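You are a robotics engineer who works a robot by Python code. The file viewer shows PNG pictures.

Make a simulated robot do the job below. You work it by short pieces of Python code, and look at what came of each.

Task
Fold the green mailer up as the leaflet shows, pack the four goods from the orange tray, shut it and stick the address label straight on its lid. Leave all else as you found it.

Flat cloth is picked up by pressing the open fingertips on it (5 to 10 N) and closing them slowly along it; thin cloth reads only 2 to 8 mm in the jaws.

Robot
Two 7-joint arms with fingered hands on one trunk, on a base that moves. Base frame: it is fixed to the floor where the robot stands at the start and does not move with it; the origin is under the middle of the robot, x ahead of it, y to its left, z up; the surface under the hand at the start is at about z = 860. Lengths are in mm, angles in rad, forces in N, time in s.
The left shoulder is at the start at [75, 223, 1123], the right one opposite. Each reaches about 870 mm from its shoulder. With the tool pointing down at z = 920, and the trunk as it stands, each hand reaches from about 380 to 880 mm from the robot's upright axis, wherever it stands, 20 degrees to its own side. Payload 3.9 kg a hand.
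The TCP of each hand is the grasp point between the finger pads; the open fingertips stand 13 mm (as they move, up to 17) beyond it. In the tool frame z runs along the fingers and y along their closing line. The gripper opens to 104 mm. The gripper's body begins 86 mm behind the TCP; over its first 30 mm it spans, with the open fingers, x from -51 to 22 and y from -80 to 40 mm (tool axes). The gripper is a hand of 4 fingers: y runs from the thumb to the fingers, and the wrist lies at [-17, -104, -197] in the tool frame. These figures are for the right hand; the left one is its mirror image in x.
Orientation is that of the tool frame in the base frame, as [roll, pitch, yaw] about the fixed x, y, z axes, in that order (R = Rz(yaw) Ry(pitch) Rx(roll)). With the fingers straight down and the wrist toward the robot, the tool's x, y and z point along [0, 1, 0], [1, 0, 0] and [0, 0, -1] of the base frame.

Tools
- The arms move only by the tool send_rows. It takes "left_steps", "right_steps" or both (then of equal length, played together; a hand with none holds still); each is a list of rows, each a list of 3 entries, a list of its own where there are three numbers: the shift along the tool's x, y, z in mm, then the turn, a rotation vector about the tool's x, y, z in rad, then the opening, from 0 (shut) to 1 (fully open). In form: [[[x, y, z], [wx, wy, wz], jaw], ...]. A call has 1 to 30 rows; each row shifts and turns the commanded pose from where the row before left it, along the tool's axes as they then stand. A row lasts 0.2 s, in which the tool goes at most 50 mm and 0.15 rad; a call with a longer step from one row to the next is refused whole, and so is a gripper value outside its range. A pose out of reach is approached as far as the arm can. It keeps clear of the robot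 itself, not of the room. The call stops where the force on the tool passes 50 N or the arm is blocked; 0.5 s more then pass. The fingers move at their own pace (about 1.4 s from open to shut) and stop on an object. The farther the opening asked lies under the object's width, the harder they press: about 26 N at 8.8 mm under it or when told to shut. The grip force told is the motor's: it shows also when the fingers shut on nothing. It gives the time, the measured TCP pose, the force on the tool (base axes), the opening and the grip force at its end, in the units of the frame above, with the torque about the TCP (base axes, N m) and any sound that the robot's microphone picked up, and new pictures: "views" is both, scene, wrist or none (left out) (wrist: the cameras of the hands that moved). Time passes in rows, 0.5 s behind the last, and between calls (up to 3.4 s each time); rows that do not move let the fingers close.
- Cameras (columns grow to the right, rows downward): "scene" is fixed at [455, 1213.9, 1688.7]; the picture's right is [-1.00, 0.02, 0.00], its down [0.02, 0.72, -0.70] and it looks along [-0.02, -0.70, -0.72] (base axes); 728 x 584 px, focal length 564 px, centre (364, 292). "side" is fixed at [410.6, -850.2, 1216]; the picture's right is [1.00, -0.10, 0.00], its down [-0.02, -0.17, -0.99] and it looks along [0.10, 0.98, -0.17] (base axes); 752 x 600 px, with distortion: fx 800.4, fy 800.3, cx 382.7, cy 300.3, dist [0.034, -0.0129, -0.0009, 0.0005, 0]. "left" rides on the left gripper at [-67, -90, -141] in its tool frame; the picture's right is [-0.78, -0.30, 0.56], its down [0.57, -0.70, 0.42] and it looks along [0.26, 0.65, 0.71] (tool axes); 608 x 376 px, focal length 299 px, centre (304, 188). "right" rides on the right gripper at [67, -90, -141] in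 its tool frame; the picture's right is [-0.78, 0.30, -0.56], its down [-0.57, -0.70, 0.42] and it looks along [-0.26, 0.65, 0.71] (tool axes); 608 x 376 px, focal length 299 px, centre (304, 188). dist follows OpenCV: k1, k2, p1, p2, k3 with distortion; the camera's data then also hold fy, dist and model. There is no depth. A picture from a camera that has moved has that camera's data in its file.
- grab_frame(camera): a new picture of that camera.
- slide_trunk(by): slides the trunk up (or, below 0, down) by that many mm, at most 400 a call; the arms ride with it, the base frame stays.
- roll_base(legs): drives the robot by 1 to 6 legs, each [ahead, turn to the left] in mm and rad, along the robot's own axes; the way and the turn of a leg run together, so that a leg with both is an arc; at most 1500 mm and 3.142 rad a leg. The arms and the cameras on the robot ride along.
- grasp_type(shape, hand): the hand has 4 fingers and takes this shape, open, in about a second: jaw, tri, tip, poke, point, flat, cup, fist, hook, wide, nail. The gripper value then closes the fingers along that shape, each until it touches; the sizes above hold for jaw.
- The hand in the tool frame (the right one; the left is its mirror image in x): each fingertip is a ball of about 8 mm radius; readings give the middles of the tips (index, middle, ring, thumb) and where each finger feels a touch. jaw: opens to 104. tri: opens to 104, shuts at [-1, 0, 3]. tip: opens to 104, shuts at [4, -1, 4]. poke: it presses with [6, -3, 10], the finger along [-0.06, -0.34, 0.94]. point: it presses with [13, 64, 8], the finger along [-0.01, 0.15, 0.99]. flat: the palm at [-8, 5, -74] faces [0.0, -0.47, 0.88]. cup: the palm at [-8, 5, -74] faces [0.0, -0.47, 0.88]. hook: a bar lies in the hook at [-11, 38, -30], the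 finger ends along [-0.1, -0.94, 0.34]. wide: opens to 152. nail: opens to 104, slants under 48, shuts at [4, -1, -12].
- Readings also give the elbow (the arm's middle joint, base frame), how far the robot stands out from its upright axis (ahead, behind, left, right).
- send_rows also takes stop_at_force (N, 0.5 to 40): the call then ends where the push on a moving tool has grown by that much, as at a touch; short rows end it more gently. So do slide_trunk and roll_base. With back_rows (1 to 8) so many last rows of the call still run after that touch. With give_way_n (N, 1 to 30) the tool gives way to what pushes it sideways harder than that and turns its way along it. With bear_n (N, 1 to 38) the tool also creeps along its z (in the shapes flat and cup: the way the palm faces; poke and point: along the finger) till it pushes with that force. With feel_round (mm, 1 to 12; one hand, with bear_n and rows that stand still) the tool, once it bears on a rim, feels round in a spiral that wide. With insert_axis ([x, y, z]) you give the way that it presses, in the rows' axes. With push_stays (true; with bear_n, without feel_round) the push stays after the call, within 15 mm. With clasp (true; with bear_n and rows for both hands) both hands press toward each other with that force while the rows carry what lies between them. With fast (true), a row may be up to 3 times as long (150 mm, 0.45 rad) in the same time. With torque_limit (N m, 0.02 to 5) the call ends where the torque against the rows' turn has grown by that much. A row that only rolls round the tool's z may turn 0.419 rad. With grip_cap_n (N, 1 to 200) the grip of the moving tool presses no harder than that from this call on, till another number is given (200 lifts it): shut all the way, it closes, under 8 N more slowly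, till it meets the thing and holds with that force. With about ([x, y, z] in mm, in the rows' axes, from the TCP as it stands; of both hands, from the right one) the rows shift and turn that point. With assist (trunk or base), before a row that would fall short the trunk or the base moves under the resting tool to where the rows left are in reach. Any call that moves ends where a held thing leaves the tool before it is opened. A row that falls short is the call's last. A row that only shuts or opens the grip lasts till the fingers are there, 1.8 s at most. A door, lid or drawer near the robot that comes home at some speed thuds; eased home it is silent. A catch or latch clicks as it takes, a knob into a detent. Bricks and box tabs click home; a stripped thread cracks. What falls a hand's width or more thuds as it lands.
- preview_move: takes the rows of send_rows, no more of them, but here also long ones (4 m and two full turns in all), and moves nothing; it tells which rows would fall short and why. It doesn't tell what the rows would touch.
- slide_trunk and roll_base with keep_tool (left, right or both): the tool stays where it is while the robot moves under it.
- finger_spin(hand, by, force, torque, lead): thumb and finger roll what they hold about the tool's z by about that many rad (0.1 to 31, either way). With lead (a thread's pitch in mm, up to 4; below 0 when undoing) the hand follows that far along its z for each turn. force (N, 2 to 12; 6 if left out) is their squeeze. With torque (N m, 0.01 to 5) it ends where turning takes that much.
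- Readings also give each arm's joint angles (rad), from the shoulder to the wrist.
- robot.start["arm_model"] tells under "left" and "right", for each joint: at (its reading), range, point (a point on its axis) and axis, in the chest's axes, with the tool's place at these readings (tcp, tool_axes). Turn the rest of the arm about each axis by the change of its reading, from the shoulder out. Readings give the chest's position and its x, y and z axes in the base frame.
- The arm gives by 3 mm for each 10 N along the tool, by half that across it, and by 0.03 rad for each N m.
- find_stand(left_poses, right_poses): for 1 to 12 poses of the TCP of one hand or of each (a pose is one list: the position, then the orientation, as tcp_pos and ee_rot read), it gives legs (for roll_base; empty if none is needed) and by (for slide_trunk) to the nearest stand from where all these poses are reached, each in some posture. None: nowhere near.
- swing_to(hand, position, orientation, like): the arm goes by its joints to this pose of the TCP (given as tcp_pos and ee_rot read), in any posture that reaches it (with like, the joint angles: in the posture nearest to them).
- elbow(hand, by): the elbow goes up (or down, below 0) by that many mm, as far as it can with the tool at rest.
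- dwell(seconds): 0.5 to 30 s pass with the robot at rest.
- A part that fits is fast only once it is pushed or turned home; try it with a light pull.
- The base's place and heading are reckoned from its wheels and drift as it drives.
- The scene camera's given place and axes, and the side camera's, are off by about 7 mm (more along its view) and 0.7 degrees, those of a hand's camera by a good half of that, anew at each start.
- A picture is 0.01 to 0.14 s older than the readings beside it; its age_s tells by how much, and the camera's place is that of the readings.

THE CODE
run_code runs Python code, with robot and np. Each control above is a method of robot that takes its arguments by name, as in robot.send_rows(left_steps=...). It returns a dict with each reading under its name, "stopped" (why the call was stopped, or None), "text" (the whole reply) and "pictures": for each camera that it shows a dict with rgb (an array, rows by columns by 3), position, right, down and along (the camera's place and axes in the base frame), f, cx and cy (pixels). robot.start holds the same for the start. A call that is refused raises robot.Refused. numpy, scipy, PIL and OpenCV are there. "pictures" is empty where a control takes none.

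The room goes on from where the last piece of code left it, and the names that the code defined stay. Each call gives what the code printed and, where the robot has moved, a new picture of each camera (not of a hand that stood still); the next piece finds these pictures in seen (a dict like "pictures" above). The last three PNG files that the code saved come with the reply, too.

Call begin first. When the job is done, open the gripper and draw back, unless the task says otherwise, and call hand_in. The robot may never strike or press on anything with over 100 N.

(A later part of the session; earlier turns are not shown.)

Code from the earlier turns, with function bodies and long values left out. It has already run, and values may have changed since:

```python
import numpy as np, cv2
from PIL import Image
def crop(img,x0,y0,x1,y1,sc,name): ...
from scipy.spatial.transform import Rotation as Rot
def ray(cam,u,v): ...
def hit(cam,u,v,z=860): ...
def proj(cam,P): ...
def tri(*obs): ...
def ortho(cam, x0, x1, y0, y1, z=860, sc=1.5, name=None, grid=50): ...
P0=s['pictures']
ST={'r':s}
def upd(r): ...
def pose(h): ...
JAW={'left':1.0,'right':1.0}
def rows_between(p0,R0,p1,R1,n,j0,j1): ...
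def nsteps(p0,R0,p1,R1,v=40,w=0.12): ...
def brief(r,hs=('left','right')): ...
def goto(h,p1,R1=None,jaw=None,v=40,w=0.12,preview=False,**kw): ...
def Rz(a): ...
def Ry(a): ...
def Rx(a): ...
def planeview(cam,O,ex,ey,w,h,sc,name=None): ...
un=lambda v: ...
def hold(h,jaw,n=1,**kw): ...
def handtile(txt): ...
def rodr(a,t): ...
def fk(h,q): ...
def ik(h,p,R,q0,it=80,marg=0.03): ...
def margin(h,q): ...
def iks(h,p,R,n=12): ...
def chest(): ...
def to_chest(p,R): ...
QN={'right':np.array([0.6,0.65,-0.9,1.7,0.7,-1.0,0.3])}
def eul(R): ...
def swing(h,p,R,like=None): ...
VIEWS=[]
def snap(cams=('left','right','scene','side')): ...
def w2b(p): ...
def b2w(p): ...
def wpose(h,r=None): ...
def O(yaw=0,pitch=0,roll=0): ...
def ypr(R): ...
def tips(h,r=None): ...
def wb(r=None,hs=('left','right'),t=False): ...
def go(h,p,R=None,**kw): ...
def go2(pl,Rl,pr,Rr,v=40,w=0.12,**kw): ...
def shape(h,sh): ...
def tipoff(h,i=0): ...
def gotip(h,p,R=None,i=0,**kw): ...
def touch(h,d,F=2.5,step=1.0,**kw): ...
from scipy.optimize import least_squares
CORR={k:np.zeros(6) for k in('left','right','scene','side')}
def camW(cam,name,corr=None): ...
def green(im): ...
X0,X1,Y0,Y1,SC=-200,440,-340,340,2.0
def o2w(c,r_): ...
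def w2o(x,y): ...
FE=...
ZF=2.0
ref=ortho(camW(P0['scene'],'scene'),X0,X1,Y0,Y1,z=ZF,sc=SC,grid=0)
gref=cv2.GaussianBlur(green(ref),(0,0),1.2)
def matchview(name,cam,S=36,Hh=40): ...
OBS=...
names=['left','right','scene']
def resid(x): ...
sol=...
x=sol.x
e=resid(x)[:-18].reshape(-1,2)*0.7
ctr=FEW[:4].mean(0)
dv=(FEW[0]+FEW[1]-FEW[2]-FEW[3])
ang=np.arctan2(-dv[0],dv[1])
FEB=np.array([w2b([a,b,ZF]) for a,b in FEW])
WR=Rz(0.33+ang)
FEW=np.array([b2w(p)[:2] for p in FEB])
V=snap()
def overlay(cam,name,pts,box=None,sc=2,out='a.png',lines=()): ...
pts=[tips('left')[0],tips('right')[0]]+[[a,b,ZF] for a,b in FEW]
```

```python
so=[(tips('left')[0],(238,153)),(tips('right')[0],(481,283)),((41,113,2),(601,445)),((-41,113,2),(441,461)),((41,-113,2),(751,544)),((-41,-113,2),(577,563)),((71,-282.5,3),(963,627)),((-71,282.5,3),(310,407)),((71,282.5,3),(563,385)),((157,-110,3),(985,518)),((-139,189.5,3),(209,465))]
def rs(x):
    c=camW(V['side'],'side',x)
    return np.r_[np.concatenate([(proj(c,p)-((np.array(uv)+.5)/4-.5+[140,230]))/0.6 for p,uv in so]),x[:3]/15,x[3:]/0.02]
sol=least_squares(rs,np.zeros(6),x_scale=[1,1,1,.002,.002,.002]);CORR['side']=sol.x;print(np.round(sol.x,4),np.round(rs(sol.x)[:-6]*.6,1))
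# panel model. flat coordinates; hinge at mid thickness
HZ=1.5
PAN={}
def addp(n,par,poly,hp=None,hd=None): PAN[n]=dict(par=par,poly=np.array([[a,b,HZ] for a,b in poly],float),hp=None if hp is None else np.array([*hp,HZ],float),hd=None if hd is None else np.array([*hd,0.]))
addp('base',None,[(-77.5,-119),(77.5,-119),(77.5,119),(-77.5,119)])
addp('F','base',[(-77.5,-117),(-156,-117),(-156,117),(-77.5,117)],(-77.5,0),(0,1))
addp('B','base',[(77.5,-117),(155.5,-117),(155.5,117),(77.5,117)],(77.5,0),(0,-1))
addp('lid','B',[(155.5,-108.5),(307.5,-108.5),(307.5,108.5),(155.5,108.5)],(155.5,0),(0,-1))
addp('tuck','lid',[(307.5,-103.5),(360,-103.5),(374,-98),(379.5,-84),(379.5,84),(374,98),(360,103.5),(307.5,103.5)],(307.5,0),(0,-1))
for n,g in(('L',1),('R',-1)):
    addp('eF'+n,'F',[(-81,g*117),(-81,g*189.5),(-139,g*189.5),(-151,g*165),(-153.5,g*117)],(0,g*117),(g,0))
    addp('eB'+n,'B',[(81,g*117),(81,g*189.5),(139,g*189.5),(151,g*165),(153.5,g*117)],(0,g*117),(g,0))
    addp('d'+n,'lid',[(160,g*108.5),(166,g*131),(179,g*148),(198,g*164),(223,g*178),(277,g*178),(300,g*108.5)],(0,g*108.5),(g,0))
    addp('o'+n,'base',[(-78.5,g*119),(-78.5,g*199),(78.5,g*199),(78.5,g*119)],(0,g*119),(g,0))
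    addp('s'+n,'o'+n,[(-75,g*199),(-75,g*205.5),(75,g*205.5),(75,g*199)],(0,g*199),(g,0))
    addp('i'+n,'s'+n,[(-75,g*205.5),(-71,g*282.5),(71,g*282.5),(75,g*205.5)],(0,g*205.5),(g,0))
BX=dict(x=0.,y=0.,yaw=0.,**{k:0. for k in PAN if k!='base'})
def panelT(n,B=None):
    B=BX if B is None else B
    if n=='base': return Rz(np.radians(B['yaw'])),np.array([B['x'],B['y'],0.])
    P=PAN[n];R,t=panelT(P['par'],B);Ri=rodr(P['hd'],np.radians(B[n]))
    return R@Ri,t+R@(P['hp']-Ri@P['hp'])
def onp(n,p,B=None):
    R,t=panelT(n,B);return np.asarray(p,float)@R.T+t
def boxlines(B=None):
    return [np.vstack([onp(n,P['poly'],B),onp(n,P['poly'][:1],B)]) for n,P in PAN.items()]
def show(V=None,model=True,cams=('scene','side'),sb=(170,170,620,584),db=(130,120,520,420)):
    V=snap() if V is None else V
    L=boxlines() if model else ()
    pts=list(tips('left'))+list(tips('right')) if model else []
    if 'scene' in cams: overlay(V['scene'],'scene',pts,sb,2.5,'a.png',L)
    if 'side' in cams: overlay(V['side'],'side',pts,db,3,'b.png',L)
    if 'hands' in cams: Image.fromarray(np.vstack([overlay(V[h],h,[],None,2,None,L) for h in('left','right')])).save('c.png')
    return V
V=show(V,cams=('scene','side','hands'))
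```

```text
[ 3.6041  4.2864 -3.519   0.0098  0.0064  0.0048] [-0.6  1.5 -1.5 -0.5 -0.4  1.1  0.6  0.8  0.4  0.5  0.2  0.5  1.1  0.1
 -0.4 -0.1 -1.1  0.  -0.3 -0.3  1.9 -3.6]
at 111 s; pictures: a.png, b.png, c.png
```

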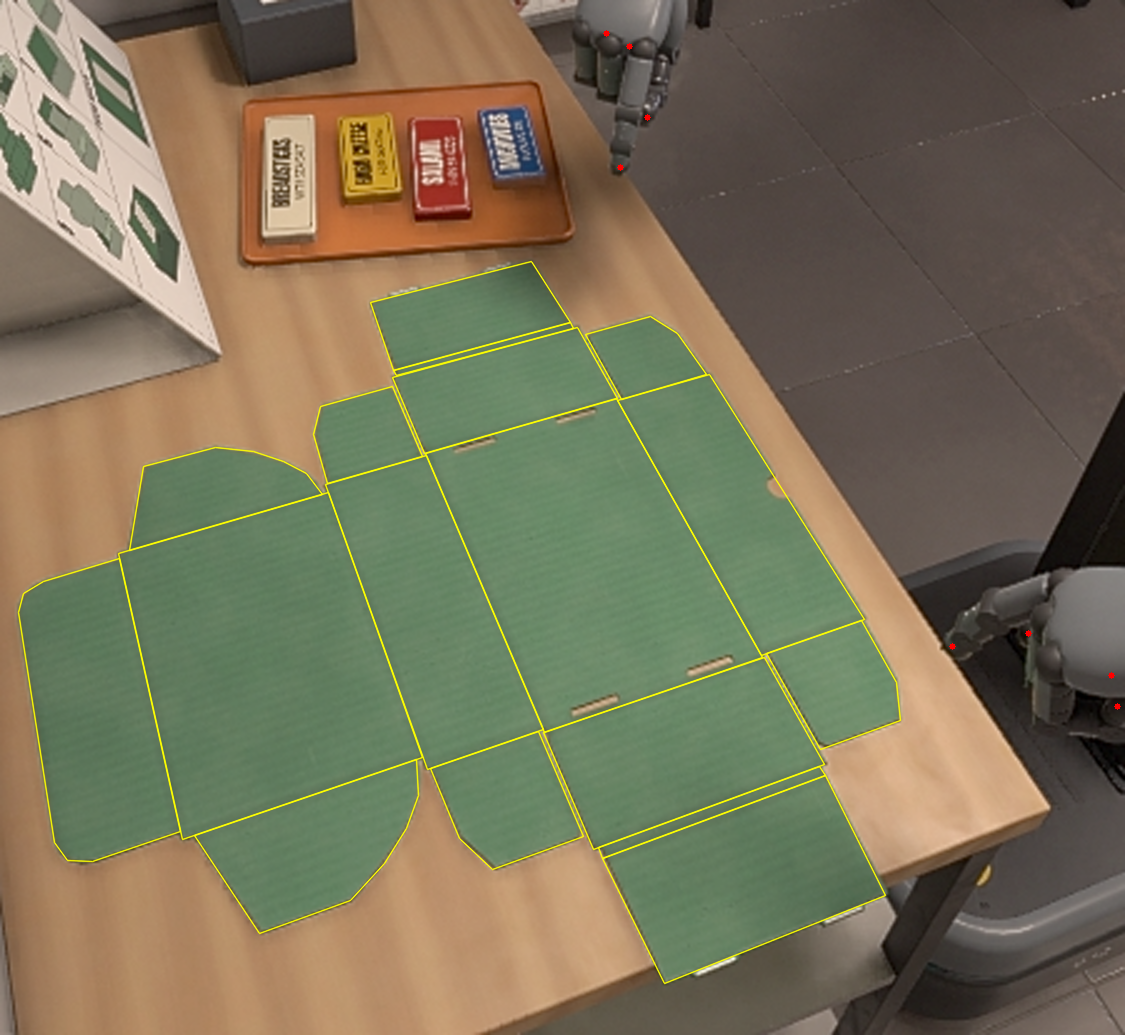

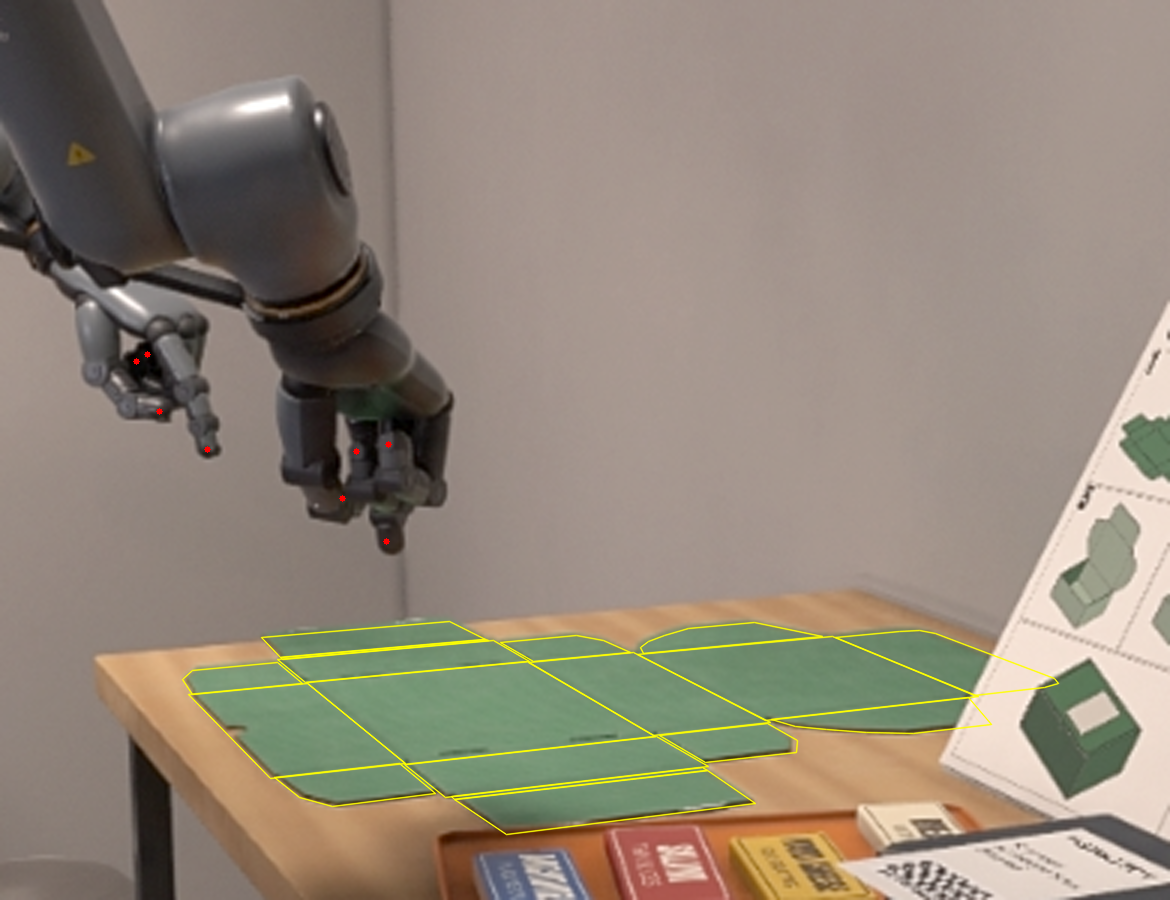

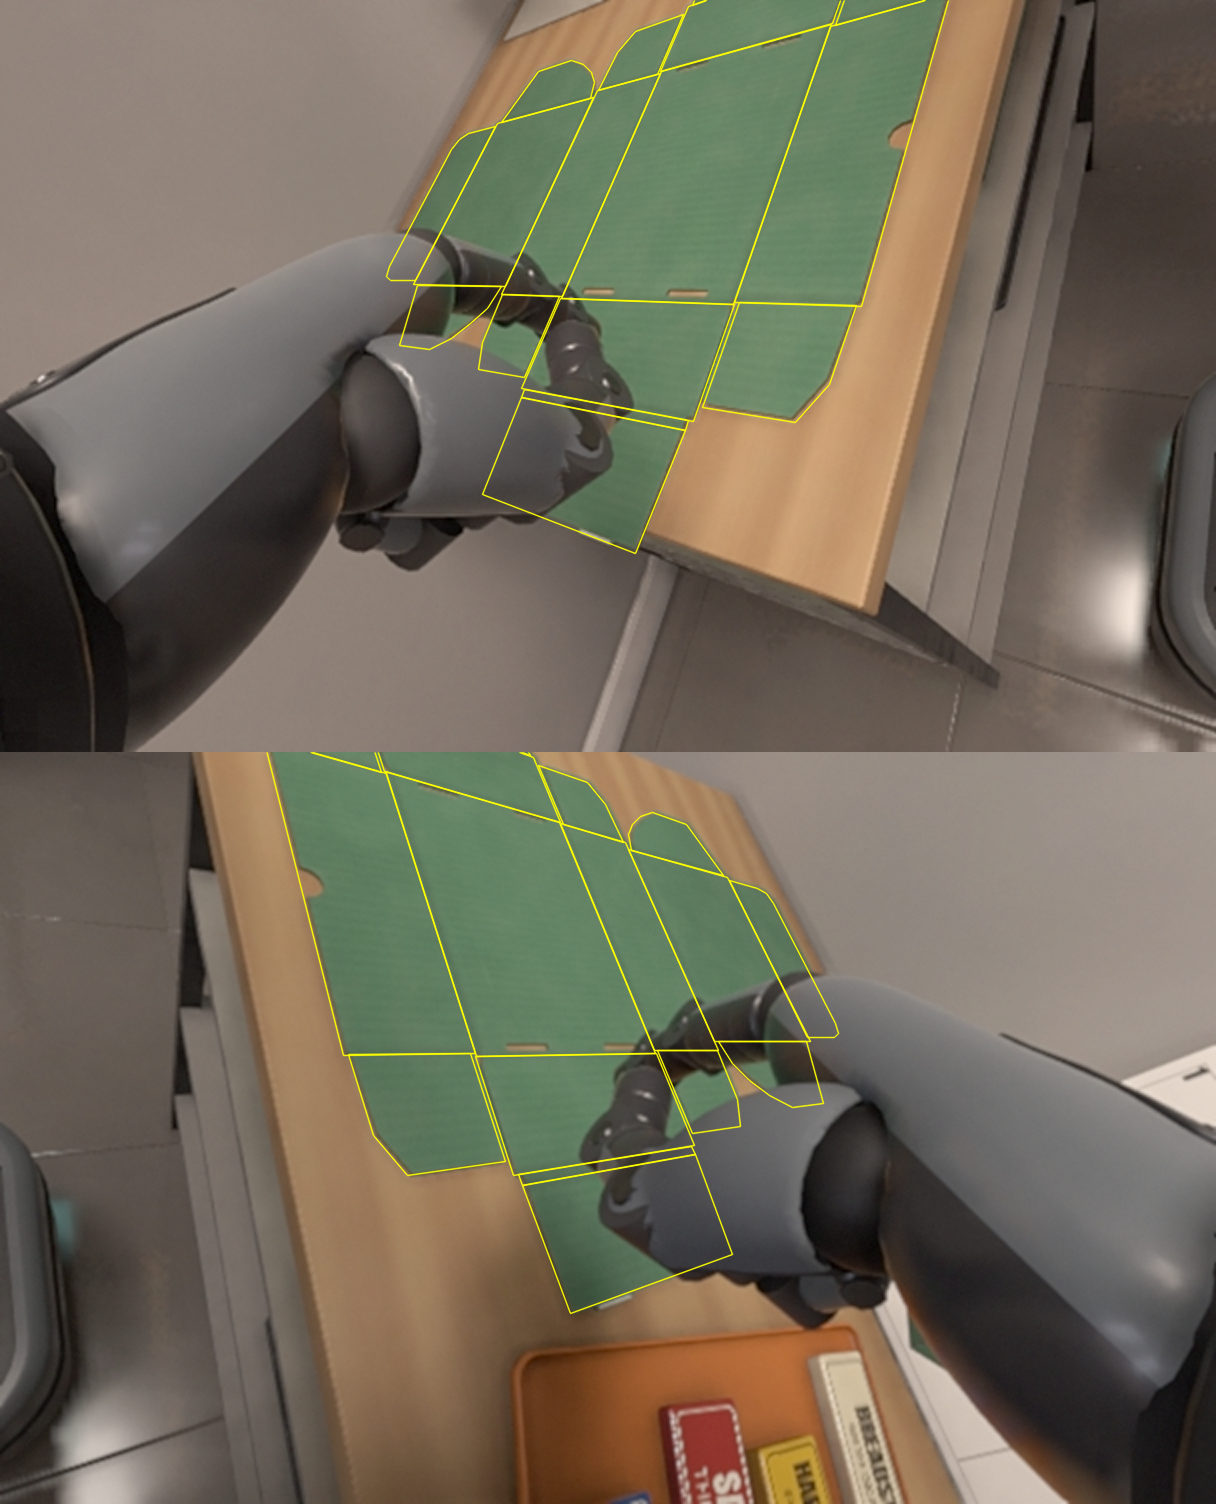

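```python
def still(h,n=3,**kw):
    return upd(robot.send_rows(**{h+'_steps':[[[0,0,0],[0,0,0],JAW[h]]]*n},**kw))
def press(h,F=10,n=4,**kw):
    return still(h,n,bear_n=F,push_stays=True,**kw)
def path(h,wps,v=8,w=0.08,**kw):
    "wps: list of (p,R) of the TCP in W, optional third entry jaw"
    p,R=wpose(h);rows=[];j=JAW[h]
    for wp in wps:
        p1=np.array(wp[0],float);R1=R if wp[1] is None else wp[1];j1=wp[2] if len(wp)>2 else j
        rows+=rows_between(p,R,p1,R1,nsteps(p,R,p1,R1,v,w),j,j1);p,R,j=p1,R1,j1
    for i in range(0,len(rows),30):
        r=upd(robot.send_rows(**{h+'_steps':rows[i:i+30]},**kw))
        if r['stopped']:break
    JAW[h]=j
    return r
def tpath(h,off,wps,**kw):
    "same, for a point off (tool frame)"
    R=wpose(h)[1];out=[]
    for wp in wps:
        R=R if wp[1] is None else wp[1];out.append((np.array(wp[0],float)-R@np.array(off),R,*wp[2:]))
    return path(h,out,**kw)
def touches(h,r=None):
    r=ST['r'] if r is None else r;p,R=wpose(h,r);t=r.get(h+'_touch')
    if t is None: return None
    return [np.round(p+R@np.array(a,float),1).tolist() if isinstance(a,(list,tuple,np.ndarray)) else None for a in t]
shape('left','jaw');shape('right','nail');hold('right',0.45,3)
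go('left',[20,110,80],O(-90)); go('left',[20,110,24])
r=touch('left',[0,0,-16],F=3); wb(r,['left'],t=True)
r=press('left',12); wb(r,['left'],t=True)
gotip('right',[-172,-50,60],O(0,5),i=3); gotip('right',[-172,-50,20],O(0,5),i=3)
r=touch('right',[0,0,-16],F=2); wb(r,t=True); print(touches('right'))
V=show(cams=('scene','side','hands'),db=(150,250,400,420))
```

```text
STOPPED: stopped in row 12 (left hand): the force on the tool changed by as much as was asked; the commanded pose now lies on the row's line, as far along as the tool got
 l: p=[21.6, 109.6, 15.9] ypr=[-89.8, 0.0, -0.2] F=[-0.2, -0.3, 0.4] op=94.1 g=0.0 q=[0.71, 0.66, -0.78, 1.4, 1.5, -1.18, -1.05]
    tips [[9.8, 50.2, 12.9], [32.5, 49.3, 11.6], [57.5, 49.9, 15.7], [21.0, 169.3, 15.0]]
   | left_touch: [-, [12.5, 62.4, 12.0], -, -]
   | stopped in row 12 (left hand): the force on the tool changed by as much as was asked; the commanded pose now lies on the row's line, as far along as the tool got
 l: p=[22.2, 110.3, 13.8] ypr=[-89.8, 1.0, 0.2] F=[-1.4, 1.7, 11.1] op=94.5 g=0.2 q=[0.7, 0.65, -0.77, 1.39, 1.52, -1.17, -1.07]
    tips [[10.5, 50.9, 11.7], [33.2, 50.0, 10.6], [58.2, 50.6, 14.9], [21.6, 170.0, 11.8]]
   | left_mean force: [-1.78, 1.11, 8.29]
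   | left_touch: [-, [9.0, 63.5, 11.9], -, -]
   | right_mean force: [-0.1, -0.05, 0.07]
 l: p=[22.3, 110.2, 13.4] ypr=[-90.0, 1.1, 0.2] F=[-1.5, 2.0, 11.4] op=94.7 g=0.1 q=[0.7, 0.65, -0.77, 1.38, 1.52, -1.16, -1.08]
    tips [[10.4, 50.8, 11.4], [33.1, 49.8, 10.3], [58.0, 50.4, 14.6], [21.9, 169.8, 11.3]]
 r: p=[-141.1, -151.4, 95.6] ypr=[20.7, 2.4, -0.6] F=[-0.7, -0.1, 0.0] op=45.8 g=0.0 q=[-1.17, 2.56, 0.44, 2.33, -0.14, -0.61, 2.25]
    tips [[-117.3, -131.1, 107.8], [-141.6, -162.6, 141.8], [-139.8, -181.7, 150.1], [-171.5, -161.8, 106.8]]
   | left_touch: [-, [10.1, 62.9, 12.2], -, [0.1, -60.6, 9.1]]
   | right hand out of reach, approached as far as the arm can: row 7 (row 7: joint 1, 2 at its end (1 is at the shoulder); short by 3.0 mm and 0.0 rad)
None
at 128 s; pictures: scene, right, left, side, a.png, b.png, c.png
```

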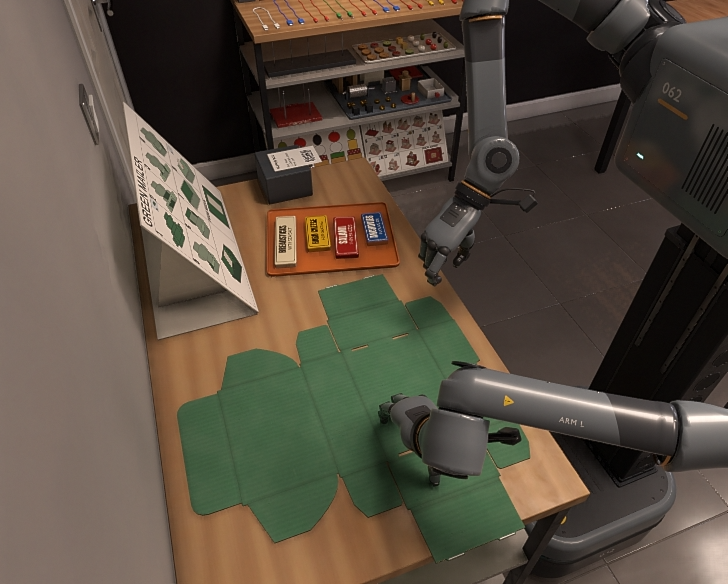

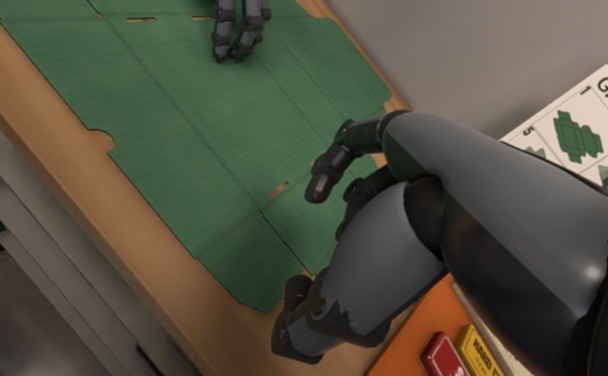

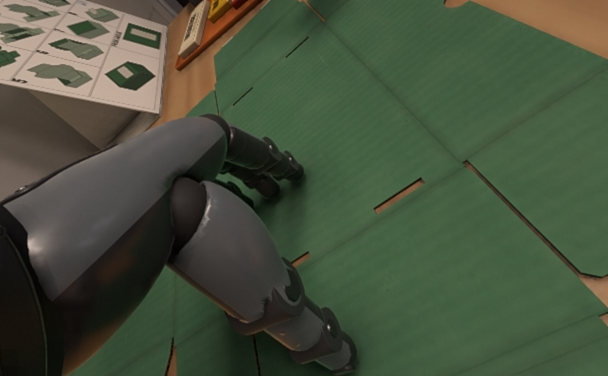

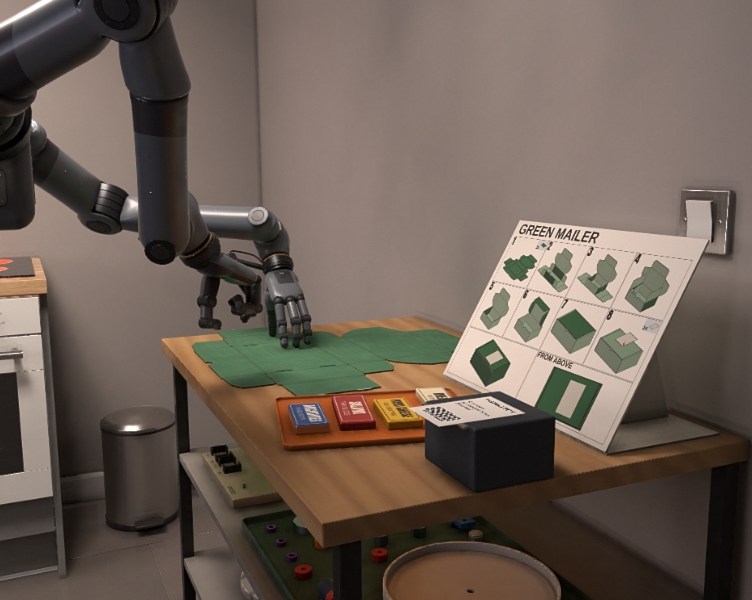

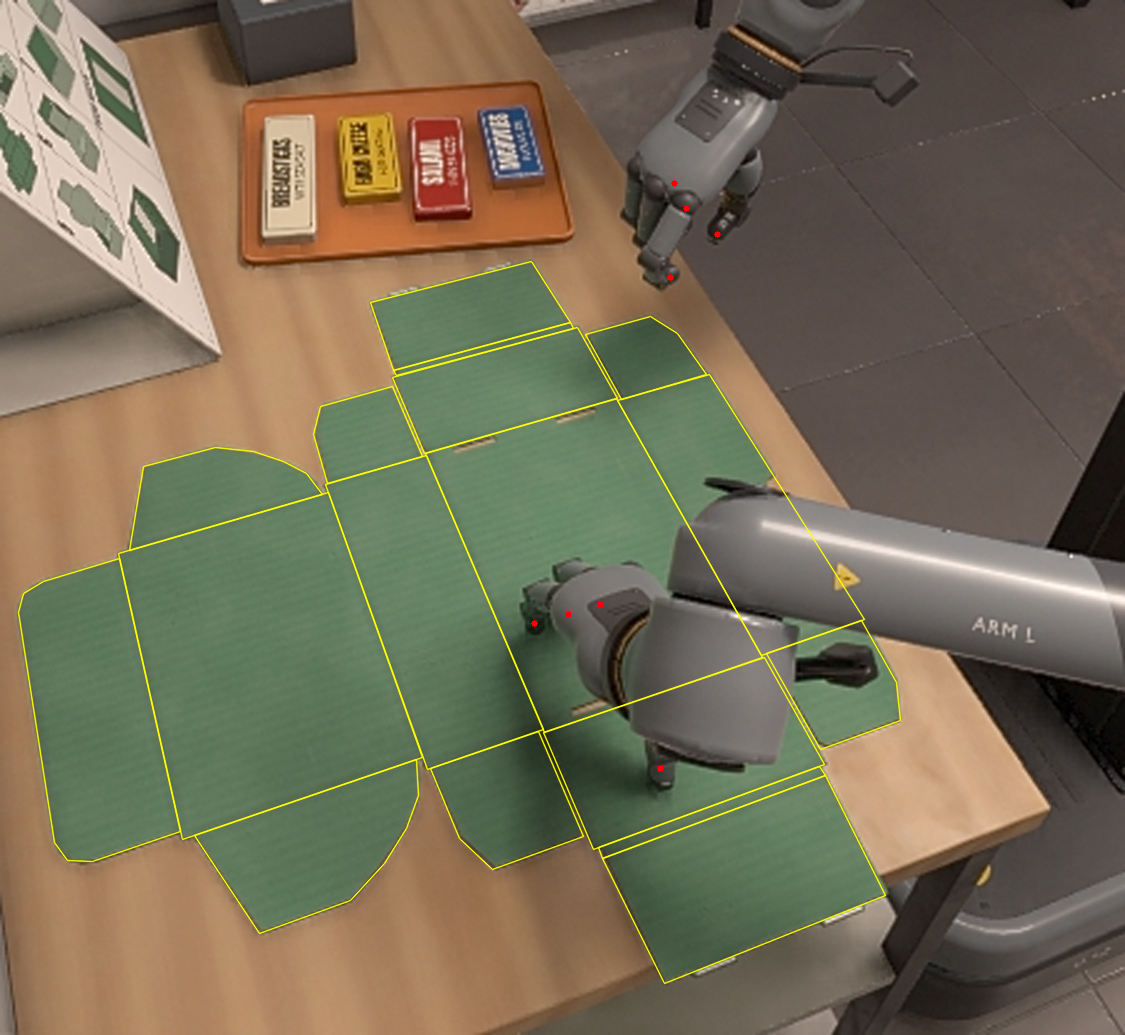

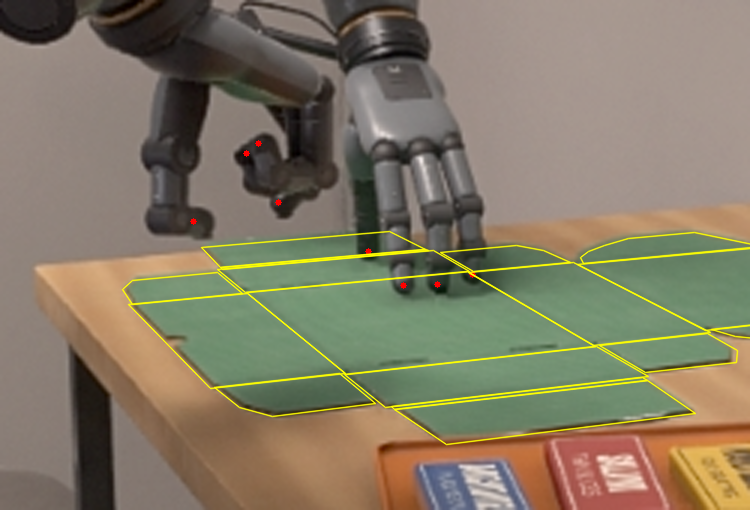

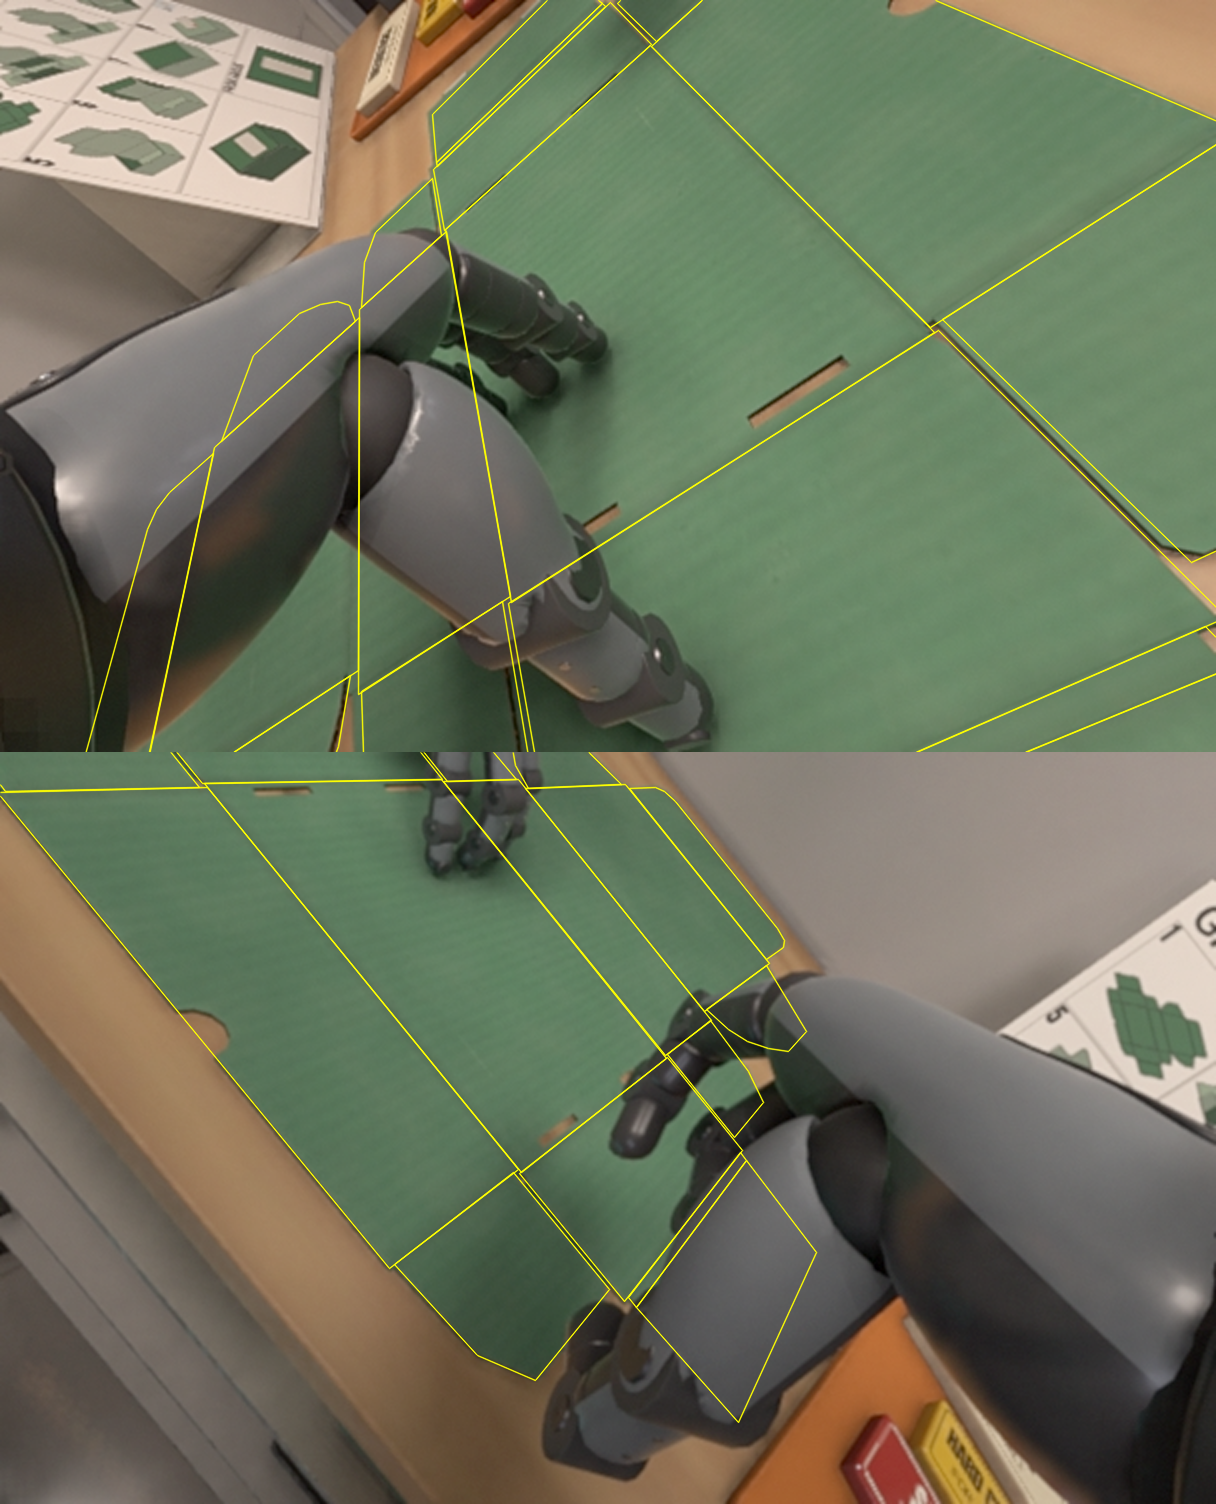

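```python
def wik(h,p,R,q0=None,dz=0,dx=0):
    pc,Rc=to_chest(w2b(p),WR@R);pc=pc-[dx,0,dz]
    return ik(h,pc,Rc,QN[h] if q0 is None else q0)
def wiks(h,p,R,n=14,dz=0,dx=0):
    pc,Rc=to_chest(w2b(p),WR@R);pc=pc-[dx,0,dz]
    return iks(h,pc,Rc,n)
print(b2w(chest()[0]))
for dz in (0,100):
  for yaw in (0,20,35):
    R=O(yaw,5);p=np.array([-165,-50,10])-R@np.array([0,-32,-12.7])
    q,e=wik('right',p,R,dz=dz);print(dz,yaw,np.round(q,2).tolist(),round(e,4),round(margin('right',q),2),np.round(fk('right',q)[2][3]))
    for o in wiks('right',p,R,dz=dz)[:3]: print('    ',round(o[0],2),np.round(o[1],2).tolist(),np.round(o[2]))
```

```text
[-557.48815778   -3.47026408  432.1       ]
0 0 [0.04, 0.51, -1.02, 2.03, -0.38, -1.28, 1.2] 0.0009 0.49 [  96. -343. -263.]
     0.52 [-0.29, 0.11, -0.76, 1.97, -0.58, -1.12, 0.76] [   4. -234. -283.]
     0.51 [-0.13, 0.34, -0.88, 2.0, -0.48, -1.22, 0.99] [  49. -298. -280.]
     0.5 [-0.08, 0.39, -0.92, 2.01, -0.45, -1.24, 1.05] [  62. -312. -276.]
0 20 [0.06, 0.63, -1.01, 2.08, -0.19, -1.06, 0.92] 0.0 0.43 [ 105. -373. -247.]
     0.46 [-0.25, 0.23, -0.74, 2.05, -0.27, -1.03, 0.41] [  15. -267. -282.]
     0.46 [-0.2, 0.3, -0.78, 2.05, -0.25, -1.04, 0.51] [  29. -289. -280.]
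     0.45 [-0.15, 0.38, -0.82, 2.06, -0.24, -1.05, 0.6] [  44. -311. -276.]
0 35 [0.11, 0.71, -1.01, 2.11, 0.02, -0.92, 0.67] 0.0007 0.4 [ 117. -391. -233.]
     0.43 [1.14, 0.95, -2.04, 2.09, -0.18, -0.77, 1.81] [ 307. -401.  -52.]
     0.42 [-0.16, 0.37, -0.75, 2.09, 0.02, -1.0, 0.22] [  41. -309. -276.]
     0.41 [-0.08, 0.49, -0.82, 2.1, 0.02, -0.97, 0.37] [  65. -341. -266.]
100 0 [-0.05, 0.39, -0.98, 1.69, -0.54, -1.0, 1.27] 0.0 0.8 [  70. -312. -277.]
     0.73 [-0.11, 0.33, -0.91, 1.68, -0.57, -0.97, 1.19] [  53. -295. -281.]
     0.72 [-0.12, 0.32, -0.9, 1.68, -0.58, -0.96, 1.18] [  50. -292. -282.]
     0.46 [-0.31, 0.06, -0.69, 1.65, -0.69, -0.83, 0.89] [   2. -220. -283.]
100 20 [-0.03, 0.49, -0.98, 1.74, -0.34, -0.79, 0.94] 0.0004 0.77 [  79. -337. -267.]
     0.78 [-0.12, 0.39, -0.88, 1.74, -0.34, -0.77, 0.78] [  52. -311. -276.]
     0.77 [0.04, 0.55, -1.06, 1.75, -0.34, -0.8, 1.05] [  97. -351. -259.]
     0.74 [0.65, 0.77, -1.72, 1.77, -0.3, -0.88, 1.76] [ 244. -387. -172.]
100 35 [0.03, 0.57, -1.01, 1.78, -0.11, -0.67, 0.66] 0.0 0.74 [  96. -357. -257.]
     0.76 [0.64, 0.81, -1.68, 1.75, -0.31, -0.65, 1.56] [ 238. -397. -168.]
     0.75 [0.46, 0.79, -1.49, 1.76, -0.26, -0.64, 1.32] [ 201. -399. -195.]
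     0.56 [-0.26, 0.15, -0.64, 1.78, -0.0, -0.75, -0.03] [  14. -249. -284.]
at 128 s; pictures: none, as the robot has not moved
```

```python
class Short(Exception): pass
_upd0=upd
def upd(r):
    if r is not None and 'left_tcp_pos' in r:
        ST['r']=r
        if 'out of reach' in r['text']:
            wb(r); raise Short('out of reach')
    return r
def wswing(h,p,R,like=None):
    return swing(h,w2b(p),WR@R,like)
R=O(10,5);TH=np.array([0,-32.3,-12.7])
r=wswing('right',np.array([-160,-70,110])-R@TH,R,[0.3,0.7,-1.2,2.1,-0.2,-1.2,1.3]); wb(r)
gotip('right',[-172,-50,20],R,i=3); wb(hs=['right'])
r=touch('right',[0,0,-16],F=2); wb(r,t=True); print(touches('right'))
V=show(cams=('side',),db=(150,250,400,420))
```

```text
l: p=[22.3, 110.2, 13.6] ypr=[-90.0, 1.3, 0.3] F=[-0.5, 4.2, 12.3] op=101.6 g=0.0 q=[0.7, 0.66, -0.77, 1.39, 1.52, -1.17, -1.08]
 r: p=[-127.4, -64.1, 100.9] ypr=[10.1, 5.1, -0.4] F=[-0.1, 0.4, 0.4] op=45.8 g=0.0 q=[0.29, 0.81, -1.05, 2.36, -0.04, -1.41, 1.17]
   | left_touch: [-, [9.9, 62.4, 12.5], -, -]
 r: p=[-142.0, -43.5, 9.6] ypr=[10.2, 5.0, 0.3] F=[-0.3, 0.1, -0.8] op=45.8 g=0.0 q=[0.22, 0.72, -1.18, 2.12, -0.24, -1.22, 1.27]
   | left_touch: [-, [9.8, 62.9, 12.1], -, -]
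STOPPED: stopped in row 13 (right hand): the force on the tool changed by as much as was asked; the commanded pose now lies on the row's line, as far along as the tool got
 l: p=[22.3, 110.0, 14.0] ypr=[-90.0, 1.4, 0.3] F=[-1.9, 2.9, 12.6] op=101.5 g=0.1 q=[0.7, 0.65, -0.77, 1.39, 1.52, -1.17, -1.08]
    tips [[10.4, 50.6, 12.3], [33.1, 50.3, 10.2], [58.1, 50.2, 15.6], [21.9, 169.6, 11.6]]
 r: p=[-140.9, -44.3, -0.9] ypr=[10.2, 4.9, 0.3] F=[0.4, 0.6, 0.8] op=46.6 g=0.0 q=[0.21, 0.72, -1.18, 2.09, -0.25, -1.19, 1.28]
    tips [[-114.4, -28.9, 12.7], [-145.3, -56.2, 44.9], [-147.4, -75.5, 52.7], [-173.1, -49.2, 9.0]]
   | left_touch: [-, [9.3, 62.2, 12.8], -, -]
   | right_touch: [-, -, -, [0.7, -33.0, -4.4]]
   | stopped in row 13 (right hand): the force on the tool changed by as much as was asked; the commanded pose now lies on the row's line, as far along as the tool got
[None, None, None, [-173.8, -49.5, 0.7]]
at 137 s; pictures: scene, right, left, side, b.png
```

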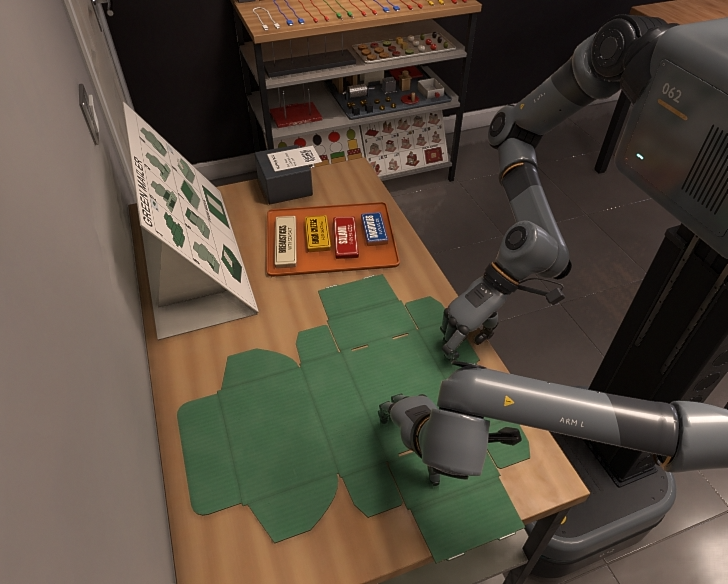

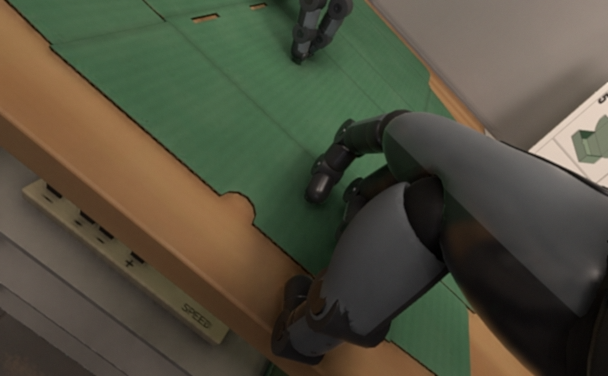

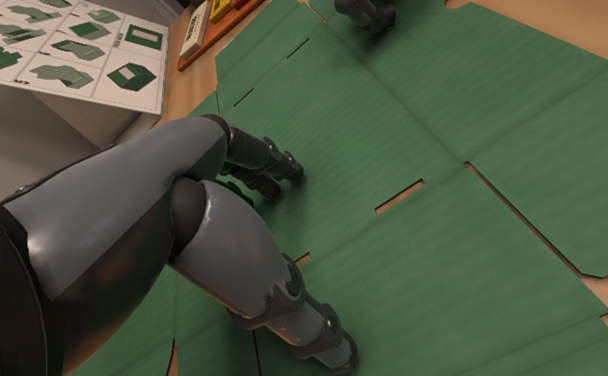

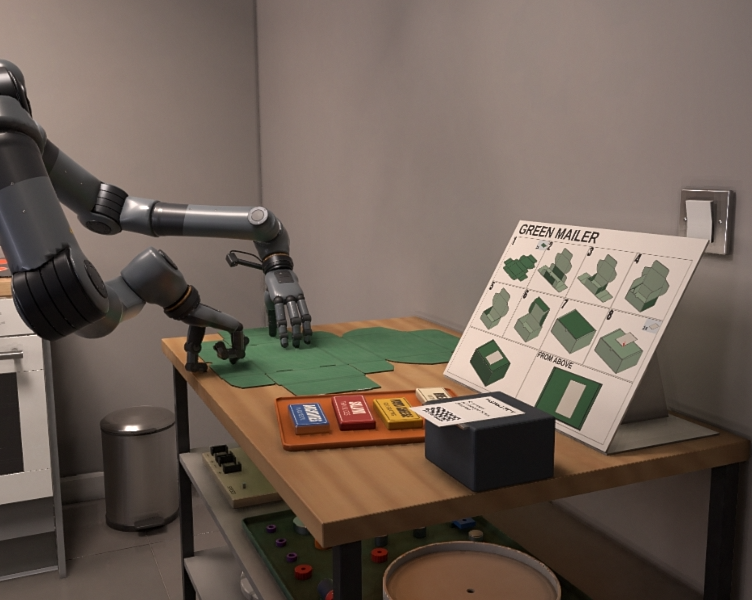

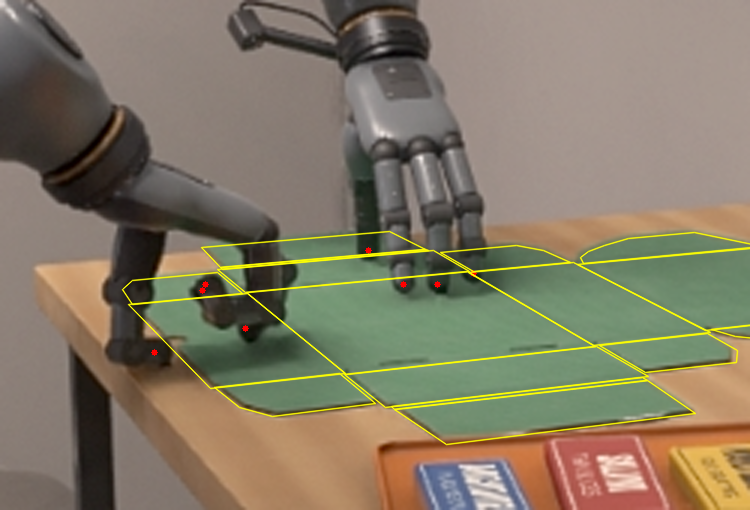

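```python
r=touch('right',[0,0,-0.6],F=5); wb(r,['right'])
r=touch('right',[16,0,0],F=4,step=0.7); wb(r,t=True); print(touches('right'))
V=snap(); overlay(V['side'],'side',tips('right'),(160,320,270,390),9,'a.png'); overlay(V['right'],'right',tips('right'),(150,120,400,376),4,'b.png');
```

```text
r: p=[-140.9, -44.3, -0.9] ypr=[10.0, 4.9, 0.3] F=[0.7, 0.5, 1.4] op=46.8 g=0.1 q=[0.21, 0.72, -1.18, 2.09, -0.25, -1.19, 1.28]
   | left_touch: [-, [9.2, 63.2, 11.9], -, [0.2, -59.7, 9.6]]
   | right_touch: [-, -, -, [1.2, -31.5, -4.1]]
STOPPED: stopped in row 16 (right hand): the force on the tool changed by as much as was asked; the commanded pose now lies on the row's line, as far along as the tool got
 l: p=[22.2, 110.0, 13.6] ypr=[-89.9, 1.5, 0.4] F=[-0.8, 3.4, 11.6] op=94.7 g=0.1 q=[0.7, 0.65, -0.77, 1.39, 1.52, -1.17, -1.08]
    tips [[10.4, 50.6, 12.0], [33.5, 49.3, 11.8], [58.1, 50.3, 15.3], [22.6, 171.0, 10.1]]
 r: p=[-130.4, -44.1, -2.0] ypr=[10.0, 4.8, 0.2] F=[-2.1, -1.1, 3.3] op=46.7 g=0.2 q=[0.22, 0.7, -1.17, 2.07, -0.23, -1.18, 1.27]
    tips [[-103.8, -28.8, 11.5], [-134.8, -55.9, 43.8], [-136.9, -75.2, 51.7], [-162.3, -50.1, 8.2]]
   | left_touch: [-, [10.0, 63.0, 12.0], -, -]
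   | right_touch: [-, -, -, [-0.4, -30.1, -4.1]]
   | stopped in row 16 (right hand): the force on the tool changed by as much as was asked; the commanded pose now lies on the row's line, as far along as the tool got
[None, None, None, [-160.2, -49.7, -0.4]]
at 141 s; pictures: scene, right, left, side, a.png, b.png
```

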